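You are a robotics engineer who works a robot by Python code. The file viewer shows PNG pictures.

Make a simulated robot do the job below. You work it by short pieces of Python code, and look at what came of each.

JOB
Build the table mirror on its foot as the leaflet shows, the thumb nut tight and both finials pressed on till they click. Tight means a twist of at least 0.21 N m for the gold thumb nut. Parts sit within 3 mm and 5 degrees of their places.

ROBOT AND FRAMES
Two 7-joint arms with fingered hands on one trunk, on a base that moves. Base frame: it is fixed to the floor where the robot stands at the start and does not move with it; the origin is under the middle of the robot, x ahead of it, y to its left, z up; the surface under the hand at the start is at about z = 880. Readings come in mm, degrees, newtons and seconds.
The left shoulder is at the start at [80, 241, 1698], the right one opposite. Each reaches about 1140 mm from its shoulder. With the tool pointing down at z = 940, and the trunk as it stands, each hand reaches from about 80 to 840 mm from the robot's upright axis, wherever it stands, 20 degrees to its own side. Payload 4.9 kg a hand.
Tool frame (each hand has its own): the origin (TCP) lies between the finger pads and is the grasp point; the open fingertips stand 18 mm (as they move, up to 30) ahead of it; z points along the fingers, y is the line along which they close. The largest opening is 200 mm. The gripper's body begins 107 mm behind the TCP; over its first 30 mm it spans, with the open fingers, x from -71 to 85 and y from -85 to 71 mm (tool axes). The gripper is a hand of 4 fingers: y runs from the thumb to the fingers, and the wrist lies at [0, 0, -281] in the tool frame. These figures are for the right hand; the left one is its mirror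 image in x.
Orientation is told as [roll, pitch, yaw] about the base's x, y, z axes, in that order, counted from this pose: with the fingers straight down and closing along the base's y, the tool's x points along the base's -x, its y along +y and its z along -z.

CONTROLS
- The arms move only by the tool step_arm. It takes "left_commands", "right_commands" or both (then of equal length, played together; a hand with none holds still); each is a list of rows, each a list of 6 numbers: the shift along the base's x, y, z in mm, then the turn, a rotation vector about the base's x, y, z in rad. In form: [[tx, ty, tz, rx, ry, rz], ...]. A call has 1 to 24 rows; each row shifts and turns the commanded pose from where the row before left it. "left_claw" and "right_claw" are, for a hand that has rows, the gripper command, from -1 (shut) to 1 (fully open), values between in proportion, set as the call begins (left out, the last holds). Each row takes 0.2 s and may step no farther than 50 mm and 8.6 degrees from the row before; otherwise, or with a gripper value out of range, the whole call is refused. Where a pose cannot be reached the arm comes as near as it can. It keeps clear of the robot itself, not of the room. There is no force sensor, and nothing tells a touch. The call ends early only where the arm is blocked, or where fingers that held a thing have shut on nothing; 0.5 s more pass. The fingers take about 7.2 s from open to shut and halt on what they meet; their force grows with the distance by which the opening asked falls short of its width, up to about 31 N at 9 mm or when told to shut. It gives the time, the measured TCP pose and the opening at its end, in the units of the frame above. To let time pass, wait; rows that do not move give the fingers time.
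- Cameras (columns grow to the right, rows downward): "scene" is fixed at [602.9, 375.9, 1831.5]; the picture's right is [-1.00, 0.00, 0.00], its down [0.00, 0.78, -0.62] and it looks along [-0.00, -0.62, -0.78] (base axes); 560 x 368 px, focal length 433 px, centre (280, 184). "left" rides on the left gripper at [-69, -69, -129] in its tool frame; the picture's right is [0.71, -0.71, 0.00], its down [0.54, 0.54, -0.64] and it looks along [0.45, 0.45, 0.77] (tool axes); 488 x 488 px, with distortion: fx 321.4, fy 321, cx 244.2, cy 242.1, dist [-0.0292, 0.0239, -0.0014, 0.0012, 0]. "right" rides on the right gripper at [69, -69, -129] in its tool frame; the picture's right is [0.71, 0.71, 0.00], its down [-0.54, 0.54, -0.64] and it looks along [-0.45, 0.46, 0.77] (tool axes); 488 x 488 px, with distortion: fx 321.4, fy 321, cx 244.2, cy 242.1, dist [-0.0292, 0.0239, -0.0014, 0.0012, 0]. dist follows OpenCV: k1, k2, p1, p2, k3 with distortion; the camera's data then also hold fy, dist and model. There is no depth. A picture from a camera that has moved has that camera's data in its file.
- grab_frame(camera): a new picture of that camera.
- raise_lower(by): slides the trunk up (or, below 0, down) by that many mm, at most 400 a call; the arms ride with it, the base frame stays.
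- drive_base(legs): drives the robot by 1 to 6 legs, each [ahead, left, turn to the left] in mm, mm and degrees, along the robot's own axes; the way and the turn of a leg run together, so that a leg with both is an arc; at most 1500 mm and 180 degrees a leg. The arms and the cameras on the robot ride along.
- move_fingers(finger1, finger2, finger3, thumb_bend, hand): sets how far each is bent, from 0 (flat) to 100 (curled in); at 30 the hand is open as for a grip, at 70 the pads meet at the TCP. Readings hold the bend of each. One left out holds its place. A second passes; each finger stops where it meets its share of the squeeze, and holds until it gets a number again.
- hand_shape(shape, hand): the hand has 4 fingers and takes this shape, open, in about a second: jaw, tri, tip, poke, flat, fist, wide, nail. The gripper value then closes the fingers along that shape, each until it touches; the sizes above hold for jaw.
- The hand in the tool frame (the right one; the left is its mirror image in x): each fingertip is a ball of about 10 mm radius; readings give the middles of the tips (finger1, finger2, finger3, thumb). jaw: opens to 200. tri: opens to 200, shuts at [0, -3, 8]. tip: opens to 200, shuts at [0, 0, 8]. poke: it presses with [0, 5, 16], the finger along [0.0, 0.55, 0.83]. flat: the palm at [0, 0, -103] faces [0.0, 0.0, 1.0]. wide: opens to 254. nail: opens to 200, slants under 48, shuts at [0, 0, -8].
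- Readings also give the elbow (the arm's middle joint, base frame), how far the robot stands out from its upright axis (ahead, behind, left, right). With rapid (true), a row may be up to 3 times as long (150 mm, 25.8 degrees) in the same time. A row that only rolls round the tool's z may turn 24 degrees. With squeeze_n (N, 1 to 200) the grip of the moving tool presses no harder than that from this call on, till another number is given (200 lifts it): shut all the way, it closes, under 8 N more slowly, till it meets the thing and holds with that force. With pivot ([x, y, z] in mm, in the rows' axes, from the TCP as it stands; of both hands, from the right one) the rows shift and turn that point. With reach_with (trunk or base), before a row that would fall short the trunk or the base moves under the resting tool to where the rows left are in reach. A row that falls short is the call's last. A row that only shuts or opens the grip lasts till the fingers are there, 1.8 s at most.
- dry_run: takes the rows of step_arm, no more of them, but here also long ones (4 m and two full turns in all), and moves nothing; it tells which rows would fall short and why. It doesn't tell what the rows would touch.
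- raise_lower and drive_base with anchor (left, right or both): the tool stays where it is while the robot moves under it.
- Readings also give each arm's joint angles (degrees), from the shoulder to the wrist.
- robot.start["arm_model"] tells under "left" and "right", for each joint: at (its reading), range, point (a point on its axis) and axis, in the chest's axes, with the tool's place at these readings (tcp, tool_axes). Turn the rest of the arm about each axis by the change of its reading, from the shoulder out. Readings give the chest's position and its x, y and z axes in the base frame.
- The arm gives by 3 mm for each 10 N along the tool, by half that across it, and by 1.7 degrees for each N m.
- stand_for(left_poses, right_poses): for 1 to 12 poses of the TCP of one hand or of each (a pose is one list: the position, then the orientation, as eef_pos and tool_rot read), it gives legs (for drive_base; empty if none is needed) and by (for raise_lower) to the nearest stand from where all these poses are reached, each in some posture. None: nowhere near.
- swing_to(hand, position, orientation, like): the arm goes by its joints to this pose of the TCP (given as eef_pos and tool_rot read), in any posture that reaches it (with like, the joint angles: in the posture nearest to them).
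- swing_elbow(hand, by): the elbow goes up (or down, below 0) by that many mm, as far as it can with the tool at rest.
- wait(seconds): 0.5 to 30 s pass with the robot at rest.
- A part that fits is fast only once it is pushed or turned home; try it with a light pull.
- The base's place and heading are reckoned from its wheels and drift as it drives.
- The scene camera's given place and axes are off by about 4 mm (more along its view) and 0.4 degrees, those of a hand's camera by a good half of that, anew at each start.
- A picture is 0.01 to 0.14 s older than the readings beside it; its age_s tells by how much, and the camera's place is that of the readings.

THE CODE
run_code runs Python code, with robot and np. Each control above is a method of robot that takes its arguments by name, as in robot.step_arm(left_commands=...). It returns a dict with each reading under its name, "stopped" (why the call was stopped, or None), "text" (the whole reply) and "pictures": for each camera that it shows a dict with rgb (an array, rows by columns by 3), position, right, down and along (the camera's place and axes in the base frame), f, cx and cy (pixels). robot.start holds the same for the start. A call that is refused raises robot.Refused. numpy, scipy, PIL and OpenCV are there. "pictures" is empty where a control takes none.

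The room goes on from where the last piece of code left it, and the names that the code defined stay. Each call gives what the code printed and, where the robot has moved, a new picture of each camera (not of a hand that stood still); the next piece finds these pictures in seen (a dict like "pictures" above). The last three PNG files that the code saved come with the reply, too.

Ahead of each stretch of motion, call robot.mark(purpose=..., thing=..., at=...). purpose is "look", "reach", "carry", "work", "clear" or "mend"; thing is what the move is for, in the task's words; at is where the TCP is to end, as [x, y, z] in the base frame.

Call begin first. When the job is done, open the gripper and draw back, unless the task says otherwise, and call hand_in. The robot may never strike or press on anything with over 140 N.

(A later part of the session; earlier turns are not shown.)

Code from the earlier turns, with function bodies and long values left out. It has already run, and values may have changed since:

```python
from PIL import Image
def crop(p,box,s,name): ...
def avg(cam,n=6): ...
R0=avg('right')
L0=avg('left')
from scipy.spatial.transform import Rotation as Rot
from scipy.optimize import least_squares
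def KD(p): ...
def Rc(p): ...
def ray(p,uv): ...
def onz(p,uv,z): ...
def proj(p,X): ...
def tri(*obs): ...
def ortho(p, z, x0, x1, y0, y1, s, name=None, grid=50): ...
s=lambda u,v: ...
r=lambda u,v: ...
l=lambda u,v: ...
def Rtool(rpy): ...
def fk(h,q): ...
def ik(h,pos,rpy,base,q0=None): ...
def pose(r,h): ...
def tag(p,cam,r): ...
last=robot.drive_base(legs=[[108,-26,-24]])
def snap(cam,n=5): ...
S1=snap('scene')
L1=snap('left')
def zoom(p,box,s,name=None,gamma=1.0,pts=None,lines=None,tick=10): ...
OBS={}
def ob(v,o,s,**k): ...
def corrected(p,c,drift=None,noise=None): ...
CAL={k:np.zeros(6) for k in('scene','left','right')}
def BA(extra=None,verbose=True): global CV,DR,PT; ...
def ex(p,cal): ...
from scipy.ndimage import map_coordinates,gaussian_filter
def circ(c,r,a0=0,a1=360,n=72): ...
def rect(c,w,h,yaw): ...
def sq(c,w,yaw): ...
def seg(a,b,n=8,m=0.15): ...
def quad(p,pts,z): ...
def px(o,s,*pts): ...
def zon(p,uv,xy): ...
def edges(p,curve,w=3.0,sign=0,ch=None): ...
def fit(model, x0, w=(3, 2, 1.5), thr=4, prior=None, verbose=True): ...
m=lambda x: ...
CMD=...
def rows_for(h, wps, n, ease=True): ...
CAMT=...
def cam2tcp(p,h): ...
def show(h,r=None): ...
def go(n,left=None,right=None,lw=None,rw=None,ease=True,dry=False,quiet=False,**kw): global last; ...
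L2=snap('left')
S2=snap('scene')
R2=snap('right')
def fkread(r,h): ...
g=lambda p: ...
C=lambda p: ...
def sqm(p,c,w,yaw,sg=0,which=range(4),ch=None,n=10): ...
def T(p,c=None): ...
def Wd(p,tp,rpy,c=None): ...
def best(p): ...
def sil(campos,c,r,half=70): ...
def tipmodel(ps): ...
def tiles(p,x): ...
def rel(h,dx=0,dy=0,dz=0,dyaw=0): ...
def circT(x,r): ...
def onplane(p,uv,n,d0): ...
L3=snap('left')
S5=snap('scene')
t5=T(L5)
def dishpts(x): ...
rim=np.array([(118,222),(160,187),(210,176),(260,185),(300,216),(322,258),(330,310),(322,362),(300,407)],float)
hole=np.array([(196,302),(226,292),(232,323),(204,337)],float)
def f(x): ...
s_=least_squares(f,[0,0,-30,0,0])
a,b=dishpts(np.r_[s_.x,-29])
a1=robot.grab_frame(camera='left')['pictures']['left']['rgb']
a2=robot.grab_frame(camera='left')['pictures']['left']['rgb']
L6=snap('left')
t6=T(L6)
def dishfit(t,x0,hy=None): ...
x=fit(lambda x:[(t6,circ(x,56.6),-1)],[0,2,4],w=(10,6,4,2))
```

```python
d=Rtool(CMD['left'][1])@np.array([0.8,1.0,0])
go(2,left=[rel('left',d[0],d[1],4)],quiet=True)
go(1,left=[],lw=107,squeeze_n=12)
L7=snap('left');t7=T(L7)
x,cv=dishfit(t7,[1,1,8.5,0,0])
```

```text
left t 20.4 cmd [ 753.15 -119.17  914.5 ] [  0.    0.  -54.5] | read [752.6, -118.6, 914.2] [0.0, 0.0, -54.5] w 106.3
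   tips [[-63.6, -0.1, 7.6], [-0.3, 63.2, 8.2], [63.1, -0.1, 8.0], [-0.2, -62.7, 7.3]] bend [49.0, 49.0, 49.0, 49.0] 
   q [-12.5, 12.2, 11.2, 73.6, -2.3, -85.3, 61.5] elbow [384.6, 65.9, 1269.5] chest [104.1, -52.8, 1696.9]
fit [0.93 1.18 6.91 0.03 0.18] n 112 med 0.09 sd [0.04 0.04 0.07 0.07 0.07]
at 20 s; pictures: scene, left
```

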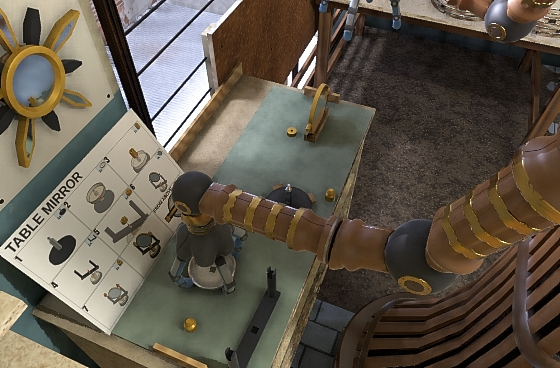

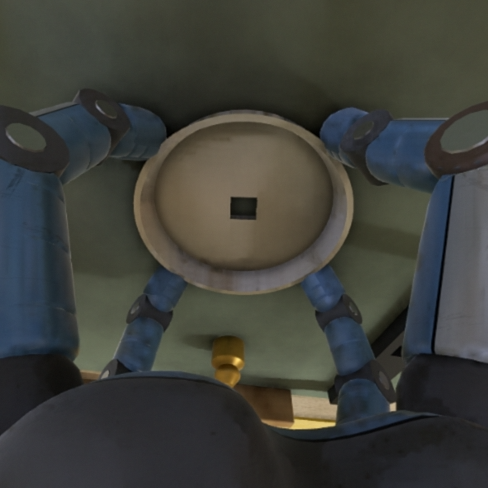

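```python
def holefit(t,x,y0):
    z=x[2]+13.6
    return fit(lambda y:sqm(t,[y[0],y[1],z],y[2],y[3],1),[x[0],x[1],14.7,y0],w=(4,3,2))
robot.mark(purpose='carry',thing='dish',at=[567,-302,932])
go(2,left=[rel('left',0,0,14)],quiet=True)
L8=snap('left',2);t8=T(L8);x,cv=dishfit(t8,x);xh=holefit(t8,x,-44)
hy=(-xh[3]-54.5+45)%90-45;print('hole yaw in base',hy)
if abs(x[2]-7)<2.5:
    yaw=-54.5+(-22.6-hy)
    go(9,left=[[735,-136,985,-56.5],[615,-262,1040,yaw]])
    L9=snap('left');t9=T(L9);x,cv=dishfit(t9,x);xh=holefit(t9,x,xh[3])
    w9=Wd(L9,*best(L9));print(best(L9))
    u,v=proj(w9,[567,-302,950])[0].astype(int);print(u,v)
    zoom(w9,(u-50,max(v-60,0),u+50,v+60),10,'a.png',0.7)
```

```text
fit [0.95 1.26 7.23 0.11 0.23] n 104 med 0.1 sd [0.04 0.04 0.07 0.08 0.08]
fit [  0.75   1.1   14.57 -42.88] n 40 med 0.12 sd [0.05 0.05 0.07 0.67]
hole yaw in base -11.622968268247604
left t 23.7 cmd [ 615. -262. 1040.] [  0.     0.   -65.48] | read [615.4, -261.7, 1037.4] [0.0, 0.1, -65.2] w 107.3
   tips [[-64.3, -0.3, 8.7], [1.0, 64.1, 7.5], [64.1, 0.0, 7.9], [-0.4, -64.0, 8.5]] bend [48.0, 48.0, 48.0, 48.0] 
   q [-26.2, 9.1, 1.2, 94.5, -0.2, -103.6, 73.8] elbow [344.3, 52.8, 1261.9] chest [103.3, -54.7, 1698.2]
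fit [1.02 1.36 7.51 0.12 0.15] n 104 med 0.08 sd [0.04 0.04 0.07 0.08 0.08]
fit [  0.78   1.14  14.78 -43.71] n 40 med 0.01 sd [0.04 0.04 0.06 0.55]
(array([ 615.29, -261.73, 1038.05]), array([ -0.  ,   0.14, -65.19]))
295 70
at 24 s; pictures: scene, left, a.png
```

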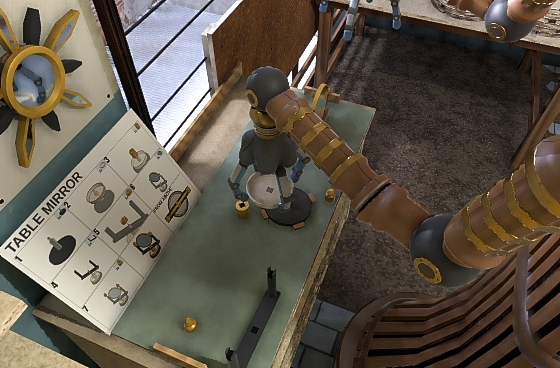

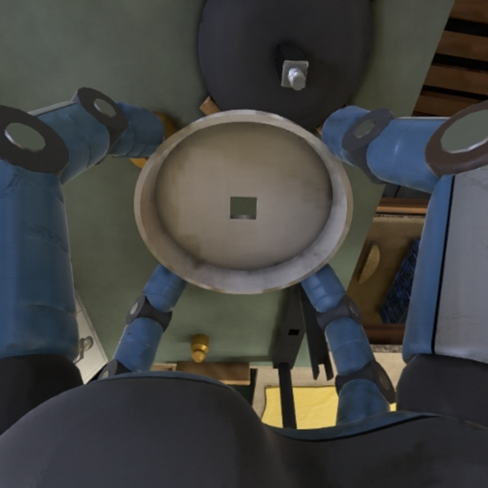

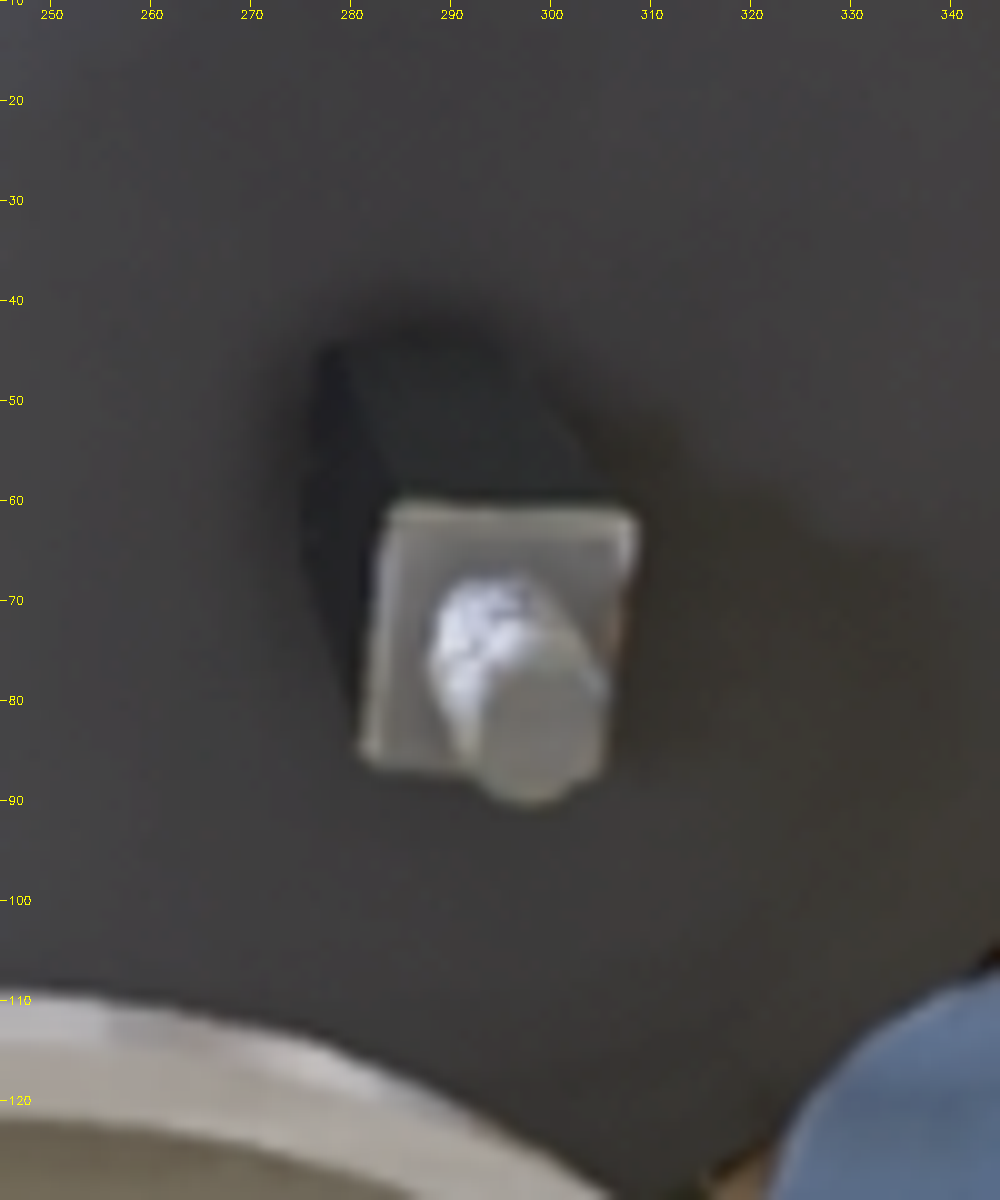

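```python
print('fk',fkread(L9['r'],'left'),fkread(L6['r'],'left'),best(L6),fkread(L2['r'],'left'),best(L2))
for z in(962,964):
    xp=fit(lambda y:sqm(w9,[y[0],y[1],z],y[2],y[3],0,n=14),[*onz(w9,(294.7,74.3),z)[:2],13.5,-22.6],w=(3,2,1.5))
xs=fit(lambda y:[(w9,circ([xp[0]+y[0],xp[1],y[1]],y[2],-10,130,20),0)],[0,982,3.3],w=(2,1.5),prior=[.3,10,.5])
def azarc(p,c,r,a0,a1,n=30): return (p,circ(c,r,a0,a1,n),-1)
xf=fit(lambda y:[azarc(w9,y[:3],62,-50,45),azarc(w9,y[:3],62,125,215)],[567,-302,901],w=(5,3,2))
zoom(w9,(180,0,400,130),6,'a.png',0.6,lines=[proj(w9,k) for k in(circ(xf,62),sq([xp[0],xp[1],964],xp[2],xp[3]),sq([xp[0],xp[1],909],xp[2],xp[3]),circ([xp[0]+xs[0],xp[1],xs[1]],xs[2]))])
w1=CV['L1']
xp1=fit(lambda y:sqm(w1,[y[0],y[1],963],y[2],y[3],0,n=10),[566,-302,13.5,-22.6],w=(2,1.5))
zoom(w1,(395,80,455,135),16,'b.png',0.6,lines=[proj(w1,k) for k in(sq([xp1[0],xp1[1],963],xp1[2],xp1[3]),sq([xp1[0],xp1[1],909],xp1[2],xp1[3]),circ([xp1[0],xp1[1],982],3.4))]);
```

```text
fk (array([ 611.89, -257.39, 1039.7 ]), array([  0.03,  -0.01, -65.23])) (array([ 750.21, -116.67,  912.54]), array([  0.08,  -0.31, -54.4 ])) (array([ 752.53, -119.54,  912.65]), array([  0.14,   0.03, -54.46])) (array([870.23,  -3.03, 967.93]), array([ -0.09,  -0.16, -65.54])) (array([872.35,  -5.32, 966.72]), array([ -0.16,   0.13, -65.58]))
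fit [ 568.88 -303.02   14.16  -22.26] n 50 med 0.11 sd [0.04 0.05 0.06 0.57]
fit [ 569.   -303.52   14.03  -22.34] n 50 med 0.11 sd [0.04 0.05 0.06 0.56]
fit [ -0.21 980.21   4.34] n 23 med 0.06 sd [0.15 0.56 0.16]
fit [ 568.79 -305.92  911.88] n 18 med 0.36 sd [0.15 0.24 0.48]
fit [ 565.99 -301.86   14.52  -23.4 ] n 37 med 0.13 sd [0.12 0.09 0.12 1.23]
at 24 s; pictures: a.png, b.png
```

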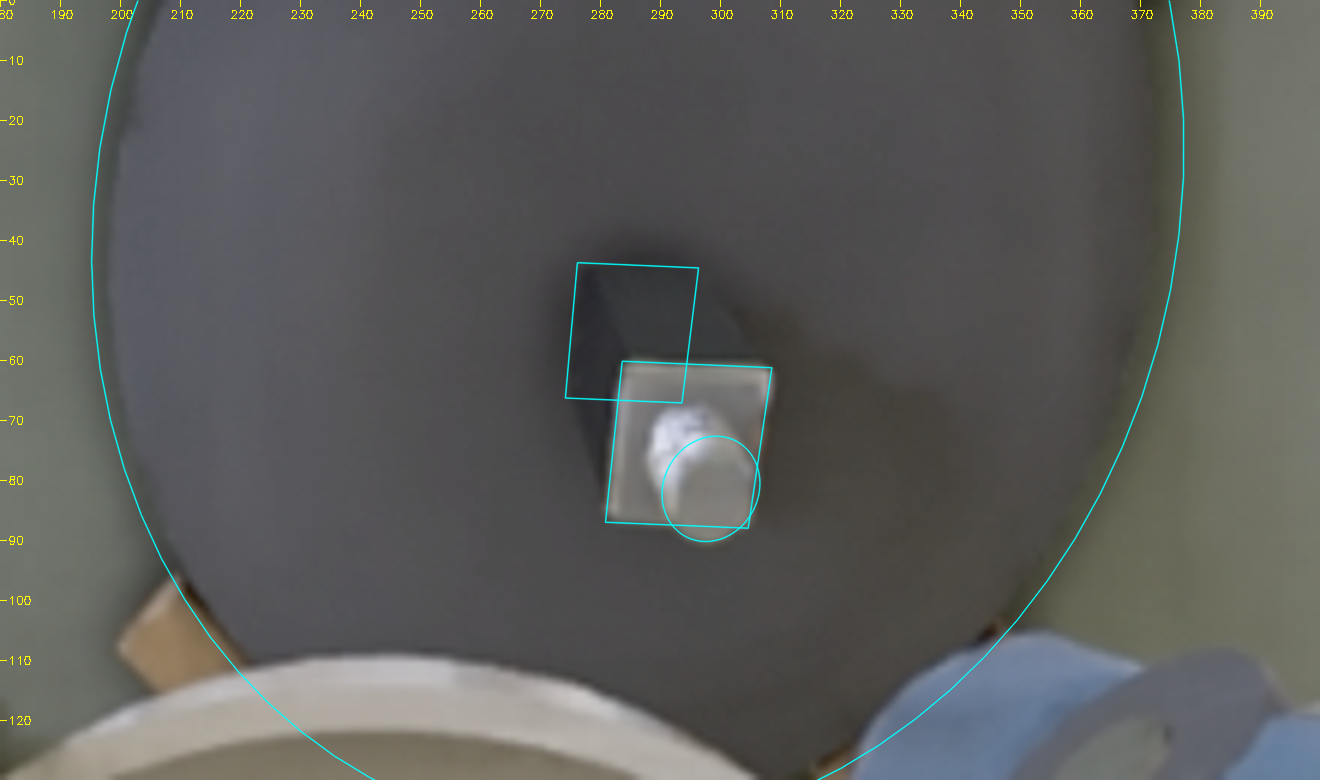

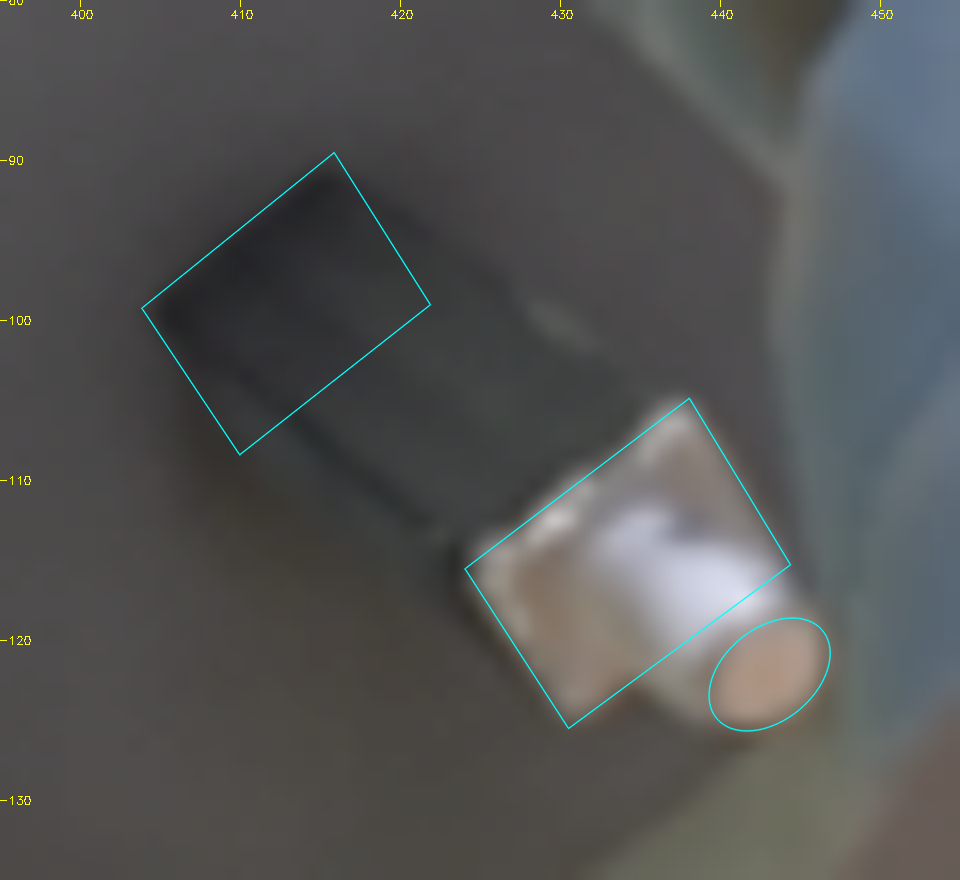

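```python
def prep(p,g):
    a=(p['rgb'].astype(float)/255)**g
    p['sm']=[gaussian_filter(a[...,k]*255/(g*0.4**(g-1)),0.6) for k in range(3)];return p
for g in(1,1.6,2.2):
    print('gamma',g)
    a=prep(Wd(L1,*best(L1)),g);b=prep(Wd(L2,*best(L2)),g);c=prep(Wd(L9,*best(L9)),g);s1=prep(dict(CV['S1']),g)
    print(' post',[fit(lambda y:sqm(w,[y[0],y[1],963],y[2],y[3],0,n=12),x0,w=(2,1.5),verbose=False) for w,x0 in((a,[566,-302,14,-22.6]),(c,[569,-303.3,14,-22.6]))])
    print(' hole',[fit(lambda y:sqm(w,[y[0],y[1],893],y[2],y[3],-1,n=12),[*onz(w,u,893)[:2],14.6,-27.6],w=(2,1.5),verbose=False) for w,u in((s1,(154,313)),(a,(112,209.6)),(b,(237,158)))])
    print(' rim',[fit(lambda y:[(w,circ([y[0],y[1],906.6],y[2]),1)],x0,w=(3,2,1.5),verbose=False) for w,x0 in((s1,[874.4,-8,56.6]),(a,[874.4,-8,56.6]),(b,[875.5,-10.5,56.6]))])
```

```text
gamma 1
 post [array([ 566.48, -302.01,   14.49,  -23.24]), array([ 568.94, -303.26,   14.11,  -22.38])]
 hole [array([874.41,  -7.58,  14.63, -27.76]), array([874.17,  -9.7 ,  14.28, -27.34]), array([875.34, -10.58,  14.81, -27.72])]
 rim [array([874.46,  -7.74,  56.51]), array([874.23,  -9.22,  56.53]), array([875.42, -10.35,  56.6 ])]
gamma 1.6
 post [array([ 566.41, -302.  ,   14.31,  -23.4 ]), array([ 568.93, -303.28,   13.95,  -22.11])]
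 hole [array([874.37,  -7.55,  14.76, -27.76]), array([874.18,  -9.66,  14.68, -27.26]), array([875.33, -10.55,  15.  , -27.87])]
 rim [array([874.46,  -7.75,  56.47]), array([874.2 ,  -9.15,  56.37]), array([875.4 , -10.35,  56.52])]
gamma 2.2
 post [array([ 566.38, -301.99,   14.15,  -23.77]), array([ 568.93, -303.31,   13.84,  -21.99])]
 hole [array([874.37,  -7.54,  14.85, -28.13]), array([874.14,  -9.63,  15.08, -27.44]), array([875.32, -10.54,  15.13, -27.89])]
 rim [array([874.46,  -7.74,  56.42]), array([874.19,  -9.14,  56.24]), array([875.38, -10.36,  56.44])]
at 24 s; pictures: none, as the robot has not moved
```

```python
def T(p,c=None):
    h=p['cam'];c=CAL[h] if c is None else c
    if p.get('g')!=2.2: prep(p,2.2);p['g']=2.2
    q=dict(p);pos,R=CAMT[h];q['position']=pos+R@c[:3];q['right'],q['down'],q['along']=(R@Rot.from_rotvec(np.radians(c[3:])).as_matrix()).T;return q
def Rc(p):
    M=np.array([p['right'],p['down'],p['along']],float).T
    return M@(1.5*np.eye(3)-0.5*M.T@M)
def jfit(par,model,w=(3,2,1.5),thr=1.5,verbose=True):
    ks=list(par);x0=np.concatenate([np.atleast_1d(np.array(par[k][0],float)) for k in ks]);pr=np.concatenate([np.broadcast_to(np.array(par[k][1],float),np.atleast_1d(par[k][0]).shape) for k in ks])
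    xi=np.concatenate([np.atleast_1d(np.array(par[k][2] if len(par[k])>2 else par[k][0],float)) for k in ks])
    ix=np.cumsum([0]+[np.size(par[k][0]) for k in ks])
    un=lambda x:{k:(x[ix[i]:ix[i+1]] if np.ndim(par[k][0]) else x[ix[i]]) for i,k in enumerate(ks)}
    x=xi.copy()
    for ww in w:
        M,_=model(un(x));E=[edges(m[0],m[1],ww,*m[2:]) for m in M]
        def f(y):
            M,ex=model(un(y))
            return np.concatenate([(((proj(m[0],m[1])-e[0])*e[1]).sum(1))[e[2]>thr]/0.35 for m,e in zip(M,E)]+[np.ravel(ex),(y-x0)/pr])
        ne=sum(int((e[2]>thr).sum()) for e in E)
        def loss(z):
            r=np.stack([z,np.ones_like(z),0*z]);t=1+z[:ne];r[0,:ne]=np.log(t);r[1,:ne]=1/t;r[2,:ne]=-1/t**2;return r
        s_=least_squares(f,x,loss=loss,x_scale=pr.clip(0,1));x=s_.x
    sd=np.sqrt(np.diag(np.linalg.pinv(s_.jac.T@s_.jac)));X=un(x);S=un(sd)
    if verbose:
        print('n',ne,'med px',(np.median(abs(s_.fun[:ne]))*.35).round(2))
        for k in ks: print(' ',k,np.round(X[k],2),'+-',np.round(S[k],2))
    return X
BG=[-0.5,-0.5,1]; GOLD=[0.8,0,-0.8]
HV={'L1':L1,'L2':L2,'L3':L3,'L6':L6,'L9':L9,'R0':R0,'R2':R2}
BP={k:best(p) for k,p in HV.items()}
prep(S1,2.2);prep(S2,2.2)
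par=dict(cl=([0]*6,[1.6,1.6,2.5,.17,.17,.17],CAL['left']),cr=([0]*6,[1.6,1.6,2.5,.17,.17,.17],CAL['right']),cs=([0]*6,[4,4,6,.4,.4,.4],CAL['scene']),
 post=([567.5,-302.5],5),pyaw=(-22.5,3),pw=(13.9,.5),zsh=(963,4),zst=(981.5,4),zf=(901,4),rf=(62,2),zt=(890,4),
 sl=([687,-281],5),zs=(929.6,4),rs=(17,1),syaw=(26,3),hw=(15.1,.3),d0=([875,-9.5],5),d1=([752.5,-117],5),zr=(906.5,4),rd=(56.4,1),zh=(893,4),dyaw=(-27.7,2),d1yaw=(-11.5,2))
for k in HV: par[k]=([0]*6,[.7,.7,.7,.06,.06,.06] if k!='R0' else [3,3,.7,.06,.06,.3])
par['R0']=par['R0']+([-1,1,0,0,0,-.1],);par['L9']=par['L9']+([-1,.7,0,0,0,0],)
for n in('sleeve','nut','cmy','cmy_c'): OBS[('R2',n)]=tuple(np.array(OBS[('R1',n)])+[-.33,-.43])
def cams(X): 
    W={k:Wd(p,BP[k][0]+X[k][:3],BP[k][1]+X[k][3:],X['cl' if k[0]=='L' else 'cr']) for k,p in HV.items()};W['S1']=corrected(S1,X['cs'],DR);return W
def model(X):
    W=cams(X);M=[];P=X['post']
    for k in('L1','L2','L3','S1'):
        M+=[(W[k],circ([*X['d0'],X['zr']],X['rd'],-60,200,36),1)]+sqm(W[k],[*X['d0'],X['zh']],X['hw'],X['dyaw'],-1,n=4)
    M+=[(W['L6'],circ([*X['d1'],X['zr']],X['rd'],-60,200,36),1)]+sqm(W['L6'],[*X['d1'],X['zh']],X['hw'],X['d1yaw'],-1,n=4)
    for k in('L1','L9'): M+=sqm(W[k],[*P,X['zsh']],X['pw'],X['pyaw'],1,n=7)
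    F=[*P,X['zf']]
    M+=[(W['L9'],circ(F,X['rf'],-25,5,10),1,BG),(W['L9'],circ(F,X['rf'],125,215,20),1,BG),(W['L1'],circ(F,X['rf'],125,170,10),-1),(W['R0'],circ(F,X['rf'],42,62,6),-1),(W['R0'],circ(F,X['rf'],130,160,8),-1),(W['R0'],circ(F,X['rf'],225,275,12),1),(W['R0'],circ([*P,X['zt']],X['rf'],225,275,12),-1),(W['L1'],circ([*P,X['zt']],X['rf'],-45,0,12),-1),(W['S1'],circ(F,X['rf'],220,250,6),-1),(W['S1'],circ(F,X['rf'],310,350,6),-1)]
    for k in('L1','R0','S1','R2'): M+=sqm(W[k],[*X['sl'],X['zs']],X['hw'],X['syaw'],-1,n=4)
    for k,a in(('L1',160),('R0',58),('S1',277),('R2',52)):
        M+=[(W[k],circ([*X['sl'],X['zs']],X['rs'],a-80,a+80,12),1,GOLD),(W[k],circ([*X['sl'],X['zt']],X['rs'],a+110,a+250,10),1,GOLD)]
    ex=[(proj(W[k],[*P,X['zst']])[0]-OBS[(k,'stud')])/0.5 for k in('L1','S1','R0')]
    t=T(L9,X['cl']);ex.append(onplane(t,huv,[0,0,1],hz(X))[:2]/0.35)
    return M,np.concatenate(ex)
t9=T(L9);x9=fit(lambda x:[(t9,circ(x,56.4,-60,150),-1)],[1,1,7],w=(3,2,1.5));huv=proj(t9,x9)[0];D9=x9[2]-t9['position'][2]
hz=lambda X:T(L9,X['cl'])['position'][2]+D9*X['rd']/56.4
import time;t0=time.time();J=jfit(par,model);print(time.time()-t0)
```

```text
fit [0.88 1.07 7.15] n 69 med 0.1 sd [0.09 0.09 0.08]
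n 509 med px 0.1
  cl [ 1.03 -1.58 -1.59  0.14 -0.19 -0.17] +- [0.41 0.84 0.97 0.09 0.09 0.1 ]
  cr [ 0.04  0.37 -0.56 -0.08 -0.03 -0.17] +- [1.35 1.33 1.74 0.11 0.11 0.13]
  cs [ 1.82 -0.51  2.12  0.23  0.52  0.29] +- [3.08 3.38 2.07 0.17 0.16 0.14]
  post [ 568.53 -303.55] +- [0.65 0.67]
  pyaw -22.5 +- 0.78
  pw 13.91 +- 0.11
  zsh 964.07 +- 1.21
  zst 981.45 +- 1.26
  zf 900.85 +- 1.28
  rf 62.04 +- 0.19
  zt 887.41 +- 1.28
  sl [ 688.21 -281.92] +- [0.55 0.59]
  zs 929.68 +- 1.2
  rs 16.74 +- 0.11
  syaw 25.96 +- 1.17
  hw 15.04 +- 0.07
  d0 [875.54 -11.25] +- [0.54 0.55]
  d1 [ 752.82 -117.97] +- [0.77 0.78]
  zr 908.17 +- 1.23
  rd 56.15 +- 0.15
  zh 894.08 +- 1.24
  dyaw -27.49 +- 0.6
  d1yaw -11.79 +- 0.87
  L1 [ 0.4  -0.38  0.24  0.02 -0.04  0.  ] +- [0.51 0.49 0.54 0.06 0.06 0.06]
  L2 [ 0.64  0.32  0.27  0.01 -0.    0.  ] +- [0.44 0.46 0.39 0.06 0.06 0.06]
  L3 [-1.01 -0.47 -0.17 -0.01  0.01 -0.  ] +- [0.44 0.46 0.39 0.06 0.06 0.06]
  L6 [-0.01  0.02 -0.7  -0.01 -0.01 -0.  ] +- [0.69 0.69 0.39 0.06 0.06 0.06]
  L9 [-0.06  0.58  0.27 -0.    0.01 -0.01] +- [0.52 0.5  0.67 0.06 0.06 0.06]
  R0 [ 1.42 -0.41  0.07 -0.01 -0.02  0.18] +- [1.5  1.42 0.64 0.06 0.06 0.19]
  R2 [-0.04  0.07  0.01 -0.    0.    0.01] +- [0.68 0.68 0.66 0.06 0.06 0.06]
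15.416256666183472
at 24 s; pictures: none, as the robot has not moved
```

```python
CAL.update(left=J['cl'],right=J['cr'],scene=J['cs'])
POST=J['post'].copy();ZT=887.7
def dishin(t,x0=[0,0,6,0,0,-43.3]):
    def m(x):
        R=Rot.from_rotvec(np.radians([x[3],x[4],0])).as_matrix();Q=sq([0,0,14.1],15.05,x[5])@R.T+x[:3]
        return [(t,circ([0,0,0],56.15,-80,170,80)@R.T+x[:3],-1)]+[(t,seg(Q[i],Q[i+1],14),1) for i in range(4)]
    return fit(m,x0,w=(4,3,2,1.5),thr=1.5)
for p in(L7,L8,L9): dishin(T(p))
go(8,left=[[575,-297,1024,-65.7],[568.3,-304.2,1011,-65.7],[568.3,-304.2,993,-65.7]])
L10=snap('left');t10=T(L10);x=dishin(t10);print(best(L10),fkread(last,'left'))
w10=Wd(L10,*best(L10))
def footlines(w): return [proj(w,k) for k in(circ([*POST,J['zf']],62.04),circ([*POST,J['zt']],62.04),sq([*POST,J['zsh']],13.9,-22.5),circ([*POST,J['zst']],3.4))]
zoom(w10,(215,180,275,245),16,'a.png',0.7,lines=footlines(w10));zoom(w10,(215,180,275,245),16,'b.png',0.7);zoom(w10,(130,40,360,200),5,'c.png',0.7,lines=footlines(w10));
```

```text
fit [  0.19   0.19   5.77   0.08  -0.03 -43.08] n 131 med 0.1 sd [0.05 0.05 0.07 0.1  0.1  0.5 ]
fit [  0.17   0.24   6.     0.19  -0.02 -42.97] n 134 med 0.1 sd [0.05 0.05 0.07 0.11 0.1  0.6 ]
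fit [  0.22   0.32   6.17   0.31  -0.13 -43.57] n 135 med 0.1 sd [0.05 0.05 0.07 0.1  0.1  0.53]
left t 25.6 cmd [ 568.3 -304.2  993. ] [  0.    0.  -65.7] | read [569.5, -304.5, 990.2] [-0.3, -0.3, -65.8] w 107.3
   tips [[-64.3, -0.3, 8.7], [1.0, 64.1, 7.5], [64.1, 0.0, 7.9], [-0.8, -63.3, 7.9]] bend [48.0, 48.0, 48.0, 49.0] 
   q [-30.4, 9.3, -1.6, 87.9, 0.6, -96.9, 80.3] elbow [335.7, 42.3, 1265.1] chest [103.2, -54.5, 1698.3]
fit [  0.26   0.44   6.26   0.28  -0.1  -43.16] n 125 med 0.1 sd [0.05 0.05 0.07 0.1  0.1  0.62]
(array([ 569.29, -303.83,  991.67]), array([ -0.28,  -0.21, -65.78])) (array([ 566.39, -300.53,  993.99]), array([ -0.26,  -0.36, -65.82]))
at 26 s; pictures: scene, left, a.png, b.png, c.png
```

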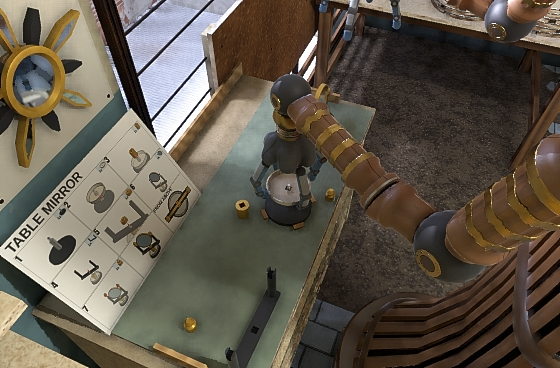

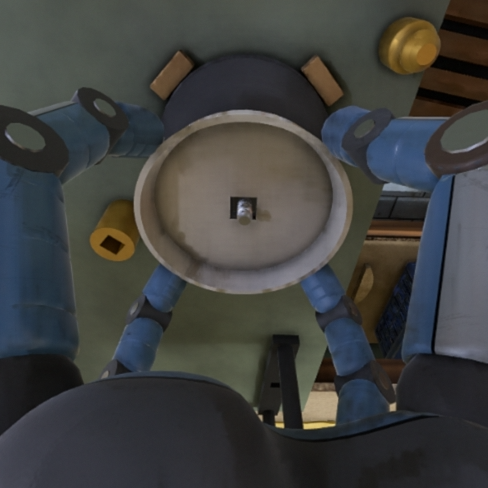

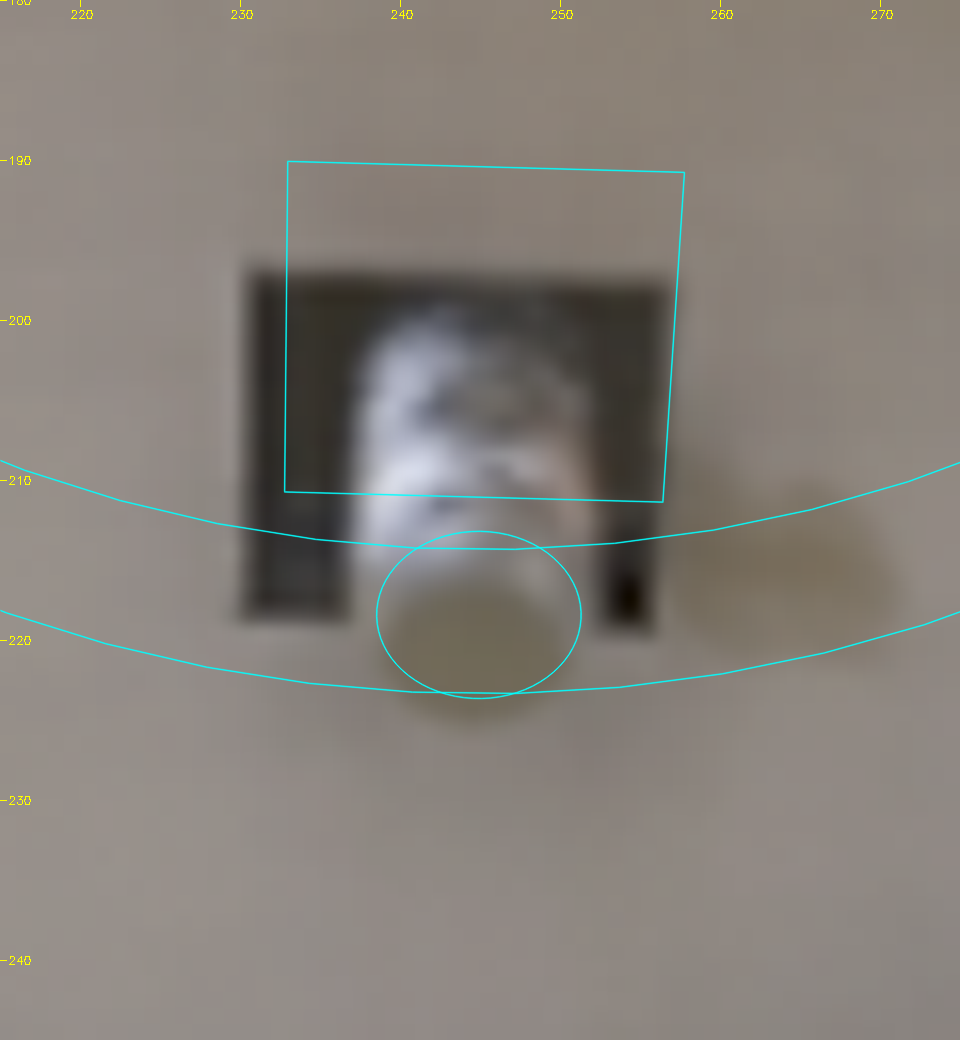

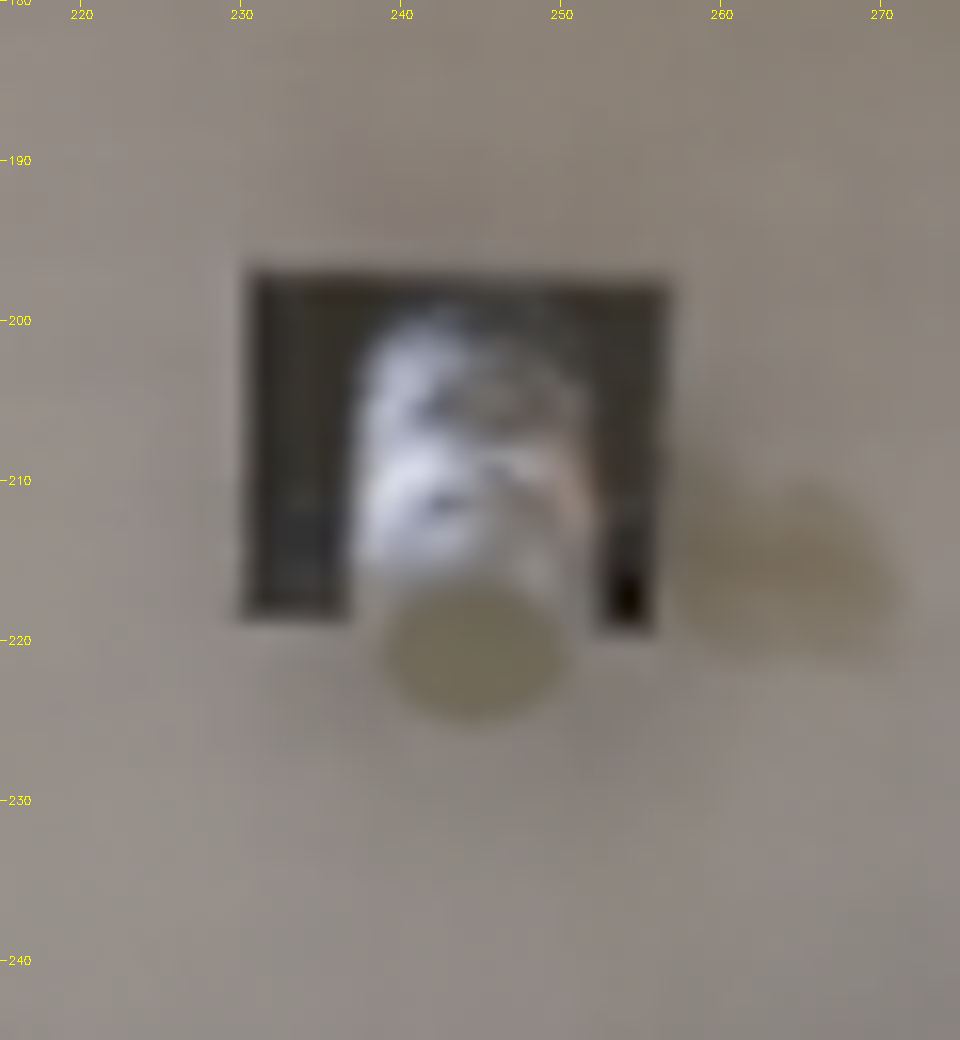

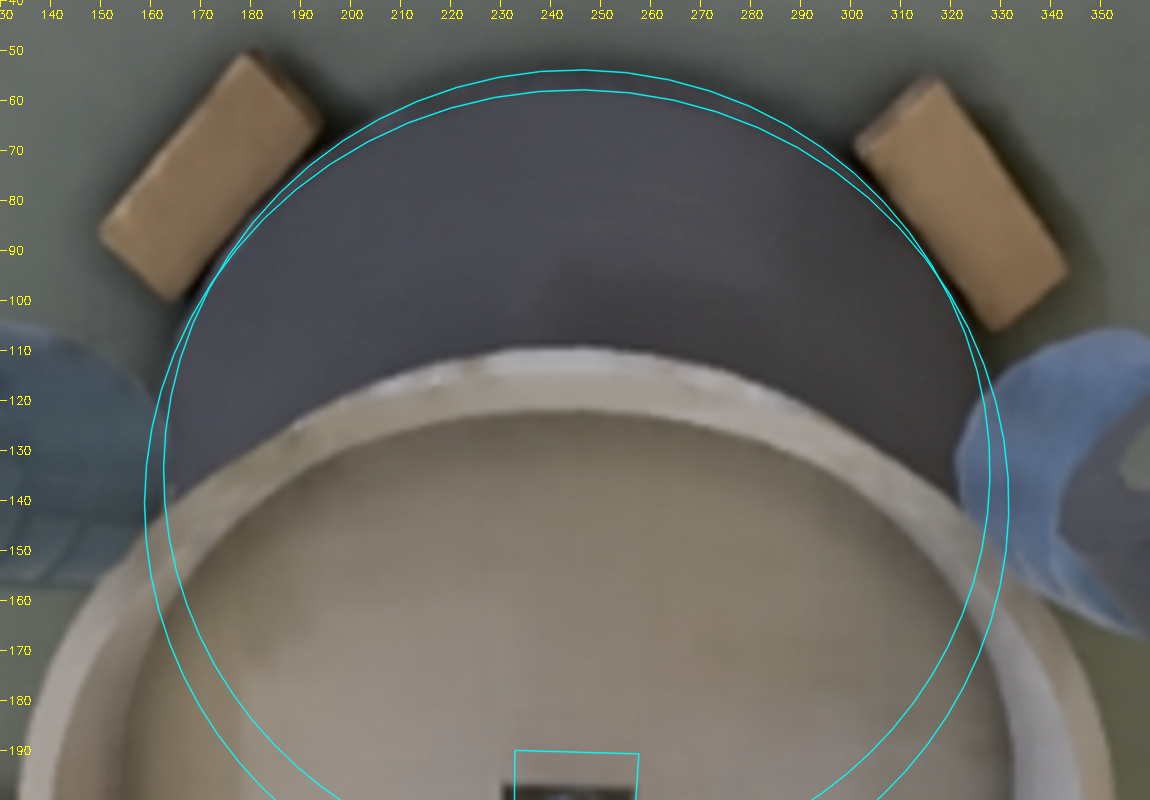

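```python
HV['L10']=L10;BP['L10']=best(L10)
for k in J: par[k]=(par[k][0],par[k][1],J[k])
par['L10']=([0]*6,[.7,.7,.7,.06,.06,.06]);par['rst']=(3.05,.2);par['zst']=(982,4,982.5)
model0=model
def model(X):
    M,ex=model0(X);W=cams(X);P=X['post'];F=[*P,X['zf']];w=W['L10']
    M+=[(w,circ(F,X['rf'],190,320,30),1)]+sqm(w,[*X['sl'],X['zs']],X['hw'],X['syaw'],-1,n=6)
    M+=[(w,circ([*X['sl'],X['zs']],X['rs'],-45,115,14),1,GOLD),(w,circ([*X['sl'],X['zt']],X['rs'],215,290,8),1,GOLD)]
    M+=[(w,circ([*P,X['zst']],X['rst'],0,350,24),-1,[0,0,1]),(W['L9'],circ([*P,X['zst']],X['rst'],220,380,12),-1,[0,0,1])]
    return M,ex
J=jfit(par,model,w=(2.5,1.5));W=cams(J);w10=W['L10'];POST=J['post'].copy()
CAL.update(left=J['cl'],right=J['cr'],scene=J['cs'])
t10=T(L10);hp=onplane(t10,(243.25,208.4),[0,0,1],hz(J)+14.15);print(hp,w10['tp']+w10['tR']@hp,POST)
zoom(W['L9'],(270,50,320,100),16,'a.png',0.7,lines=[proj(W['L9'],circ([*POST,J['zst']],J['rst']))]);
zoom(w10,(220,185,270,235),16,'b.png',0.5,lines=[proj(w10,circ([*POST,J['zst']],J['rst'])),proj(w10,sq([*POST,J['zsh']],13.9,-22.5))]);
```

```text
n 590 med px 0.1
  cl [ 1.07 -1.83 -1.58  0.11 -0.19 -0.19] +- [0.39 0.81 0.94 0.09 0.07 0.08]
  cr [ 0.2   0.43  0.2  -0.04 -0.01 -0.11] +- [1.34 1.33 1.66 0.11 0.11 0.12]
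  cs [ 1.73 -0.94  1.57  0.21  0.53  0.25] +- [3.07 3.38 2.   0.17 0.15 0.12]
  post [ 568.66 -303.67] +- [0.54 0.58]
  pyaw -22.62 +- 0.84
  pw 13.88 +- 0.1
  zsh 964.51 +- 1.19
  zst 983.02 +- 1.14
  zf 901.26 +- 1.24
  rf 61.98 +- 0.17
  zt 887.91 +- 1.24
  sl [ 688.05 -282.1 ] +- [0.5  0.53]
  zs 929.45 +- 1.15
  rs 16.8 +- 0.08
  syaw 26.0 +- 0.79
  hw 15.06 +- 0.07
  d0 [875.53 -11.19] +- [0.54 0.54]
  d1 [ 752.8 -118. ] +- [0.77 0.78]
  zr 907.97 +- 1.2
  rd 56.18 +- 0.15
  zh 893.86 +- 1.21
  dyaw -27.52 +- 0.6
  d1yaw -11.8 +- 0.91
  L1 [ 0.27 -0.52  0.33  0.   -0.04 -0.02] +- [0.48 0.46 0.48 0.05 0.06 0.05]
  L2 [ 0.62  0.36  0.29  0.01 -0.    0.  ] +- [0.44 0.45 0.39 0.06 0.06 0.06]
  L3 [-0.99 -0.4  -0.19 -0.01  0.01 -0.  ] +- [0.44 0.45 0.38 0.06 0.06 0.06]
  L6 [-0.01  0.02 -0.72 -0.01 -0.01 -0.  ] +- [0.69 0.69 0.38 0.06 0.06 0.06]
  L9 [ 0.06  0.66  0.34 -0.    0.   -0.01] +- [0.4  0.42 0.67 0.06 0.06 0.06]
  R0 [ 1.37 -0.14  0.04 -0.01 -0.01  0.09] +- [1.48 1.39 0.64 0.06 0.06 0.19]
  R2 [-0.01  0.1  -0.    0.    0.    0.01] +- [0.68 0.68 0.66 0.06 0.06 0.06]
  L10 [-0.04 -0.09 -0.18  0.03  0.01  0.03] +- [0.46 0.46 0.53 0.06 0.06 0.05]
  rst 3.07 +- 0.06
[ 0.08  0.27 20.34] [ 569.42 -303.84  971.15] [ 568.66 -303.67]
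at 26 s; pictures: a.png, b.png
```

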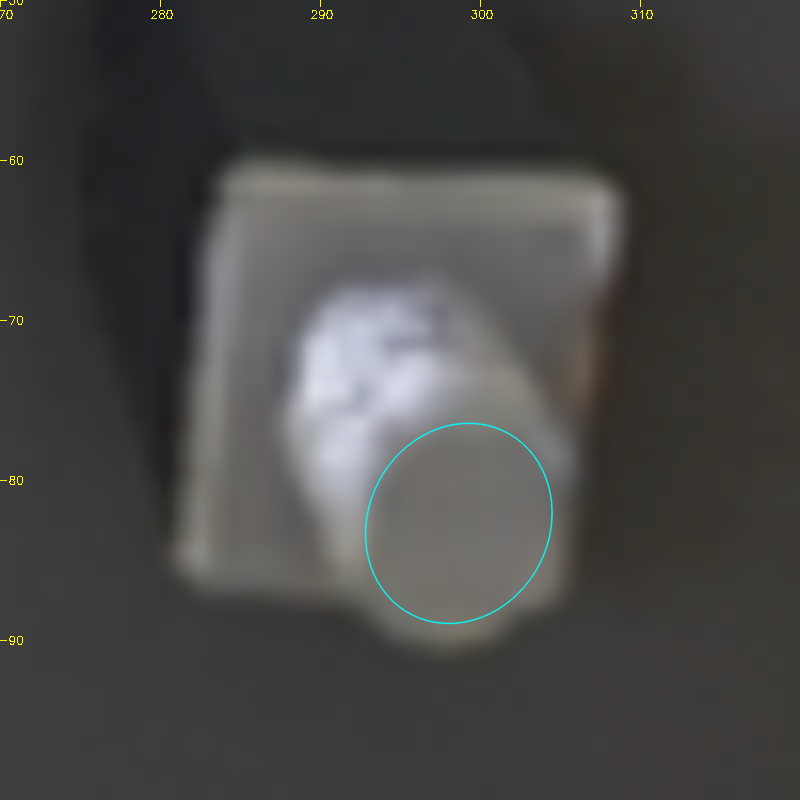

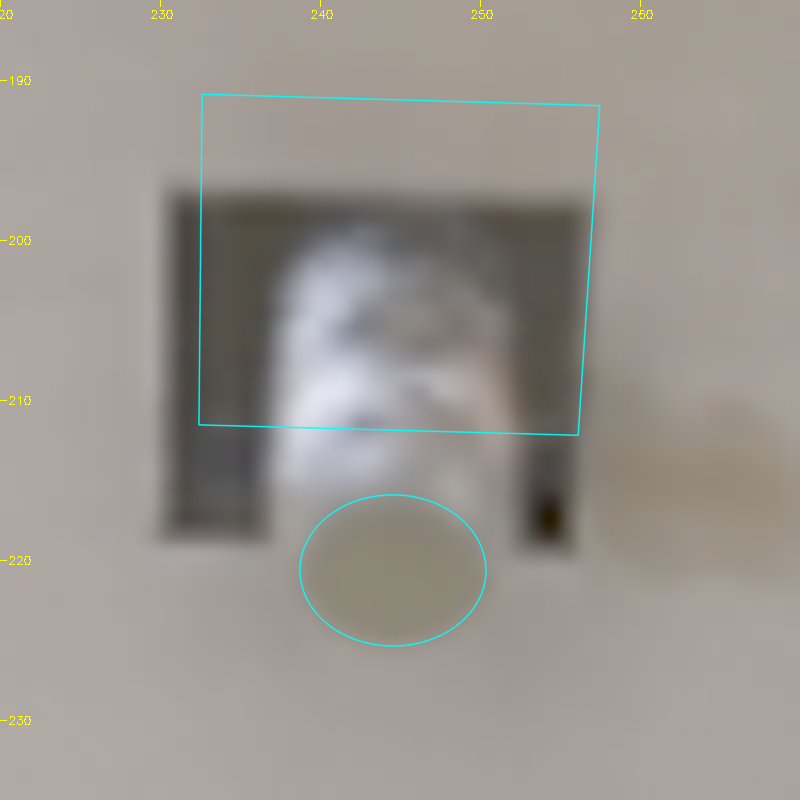

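```python
go(3,left=[rel('left',-0.8,0.2,0),rel('left',-0.8,0.2,-6)])
L11=snap('left',3);x=dishin(T(L11))
if x[2]>5.3 and np.abs(x[3:5]).max()<1:
    go(7,left=[rel('left',0,0,-52)])
    L12=snap('left',3);x=dishin(T(L12));print(best(L12))
```

```text
left t 26.6 cmd [ 567.5 -304.   987. ] [  0.    0.  -65.7] | read [567.7, -303.0, 985.3] [-0.3, -0.3, -65.9] w 107.3
   tips [[-64.3, -0.3, 8.7], [1.0, 64.1, 7.5], [64.1, 0.0, 7.9], [0.1, -64.1, 7.8]] bend [48.0, 48.0, 48.0, 49.0] 
   q [-30.4, 9.2, -1.6, 87.2, 0.6, -96.0, 80.4] elbow [337.2, 46.5, 1262.1] chest [103.1, -54.4, 1698.2]
fit [  0.12   0.13   6.4    0.13  -0.07 -42.99] n 132 med 0.1 sd [0.05 0.05 0.07 0.1  0.1  0.55]
left t 28.5 cmd [ 567.5 -304.   935. ] [  0.    0.  -65.7] | read [567.2, -304.0, 932.6] [-0.3, -0.3, -65.9] w 107.7
   tips [[-64.3, -0.3, 8.8], [1.0, 64.1, 7.5], [63.5, 0.0, 7.7], [-0.2, -62.7, 7.9]] bend [48.0, 48.0, 48.0, 48.0] 
   q [-30.4, 9.6, -1.8, 79.5, 0.6, -88.8, 80.5] elbow [337.1, 41.9, 1264.8] chest [103.2, -54.3, 1698.2]
fit [  0.15   0.19   5.9   -0.14   0.03 -42.46] n 100 med 0.1 sd [0.06 0.06 0.08 0.11 0.11 0.83]
(array([ 567.05, -303.31,  933.81]), array([ -0.24,  -0.22, -65.85]))
at 28 s; pictures: scene, left
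```

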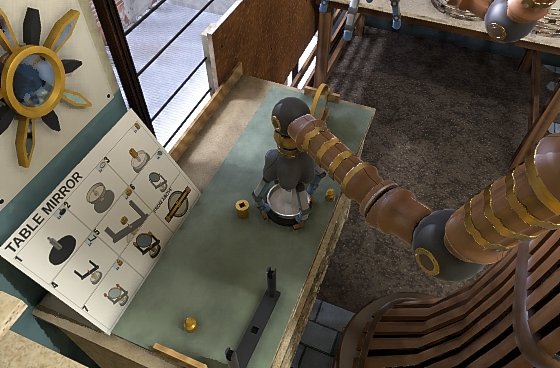

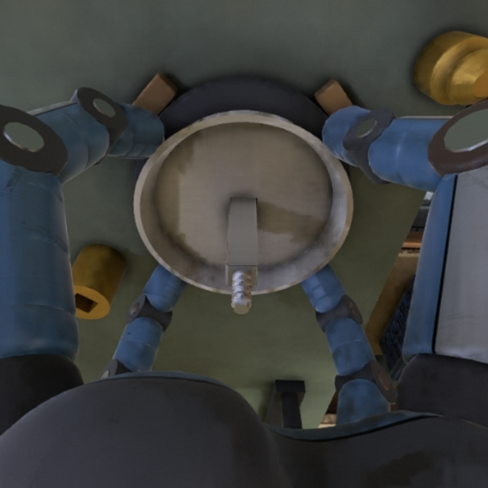

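```python
go(2,left=[rel('left',0,0,-3)],quiet=True)
L13=snap('left',3);x=dishin(T(L13),[0,0,4,0,0,-43]);print(best(L13))
if x[2]<5:
    robot.mark(purpose='clear',thing='dish',at=[567,-304,931])
    go(1,left=[],lw=126)
    L14=snap('left',3);x=dishin(T(L14),x);print(best(L14))
```

```text
fit [  0.29   0.14   3.71  -0.32   0.28 -41.88] n 91 med 0.09 sd [0.06 0.06 0.07 0.11 0.11 0.81]
(array([ 567.3 , -303.11,  931.76]), array([ -0.26,  -0.24, -65.83]))
left t 30.6 cmd [ 567.5 -304.   932. ] [  0.    0.  -65.7] | read [567.8, -303.3, 931.4] [-0.3, -0.3, -65.9] w 125.4
   tips [[-71.8, -0.2, 6.7], [0.2, 73.3, 7.4], [71.5, 0.1, 8.2], [0.4, -71.8, 8.2]] bend [45.0, 45.0, 45.0, 45.0] 
   q [-30.4, 9.7, -1.8, 79.0, 0.6, -88.3, 80.4] elbow [340.2, 43.7, 1262.8] chest [103.1, -54.4, 1698.2]
fit [  0.26   0.17   3.56  -0.34   0.28 -42.72] n 99 med 0.09 sd [0.05 0.05 0.07 0.1  0.11 0.72]
(array([ 567.41, -303.19,  931.7 ]), array([ -0.26,  -0.25, -65.82]))
at 31 s; pictures: scene, left
```

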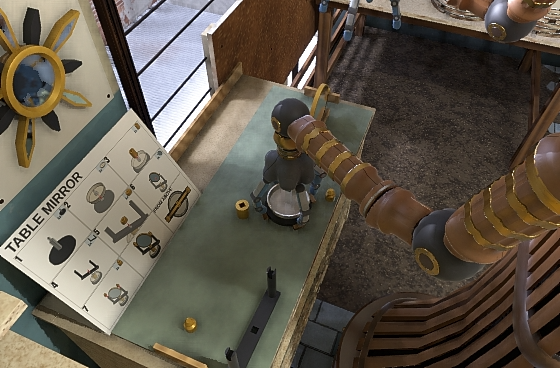

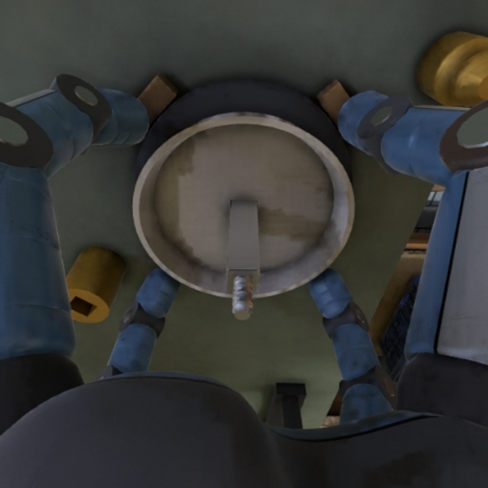

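```python
WS=lambda p:prep(corrected(p,CAL['scene'],DR),2.2)
WH=lambda p:Wd(p,*best(p))
def Rz(a): return Rot.from_euler('z',a,degrees=True).as_matrix()
def cylsil(p,c,r,z0,z1,n=10,R=np.eye(3)):
    v=R.T@(np.array(c,float)-p['position']);D=np.linalg.norm(v[:2]);e=np.r_[v[:2]/D,0];q=np.array([-e[1],e[0],0]);out=[]
    for sg in(1,-1):
        b=sg*q*r*np.sqrt(1-r*r/D/D)-e*r*r/D;A,B=b+[0,0,z0],b+[0,0,z1]
        out.append((seg(A,B,n,0) if sg<0 else seg(B,A,n,0))@R.T+c)
    return out
def yokelines(c,yaw,L=208,Wb=32,th=12,a=92,r=10,H=115,sw=9,sd=20,R=None):
    # c: middle of the bar's top face; bar along local y
    R=Rz(yaw) if R is None else R;Ls=[rect([0,0,0],Wb,L,0),rect([0,0,-th],Wb,L,0),sq([0,0,0],15,0)]
    for s_ in(1,-1): Ls+=[circ([0,s_*a,0],r),circ([0,s_*a,H],r),rect([0,s_*a,H],sw,2*r,0),rect([0,s_*a,H-sd],sw,2*r,0)]
    return [l@R.T+c for l in Ls]
w0=Wd(L0,best(L0)[0]+[1.3,0,0],best(L0)[1])
Y=yokelines([648.5,33.5,900],-24,H=105)
zoom(W['L1'],(180,215,310,365),7,'a.png',0.6,lines=[proj(W['L1'],l) for l in Y])
zoom(w0,(190,0,440,160),5,'b.png',0.6,lines=[proj(w0,l) for l in Y])
zoom(W['S1'],(210,255,300,368),9,'c.png',0.6,lines=[proj(W['S1'],l) for l in Y]);
```

```text
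at 31 s; pictures: a.png, b.png, c.png
```

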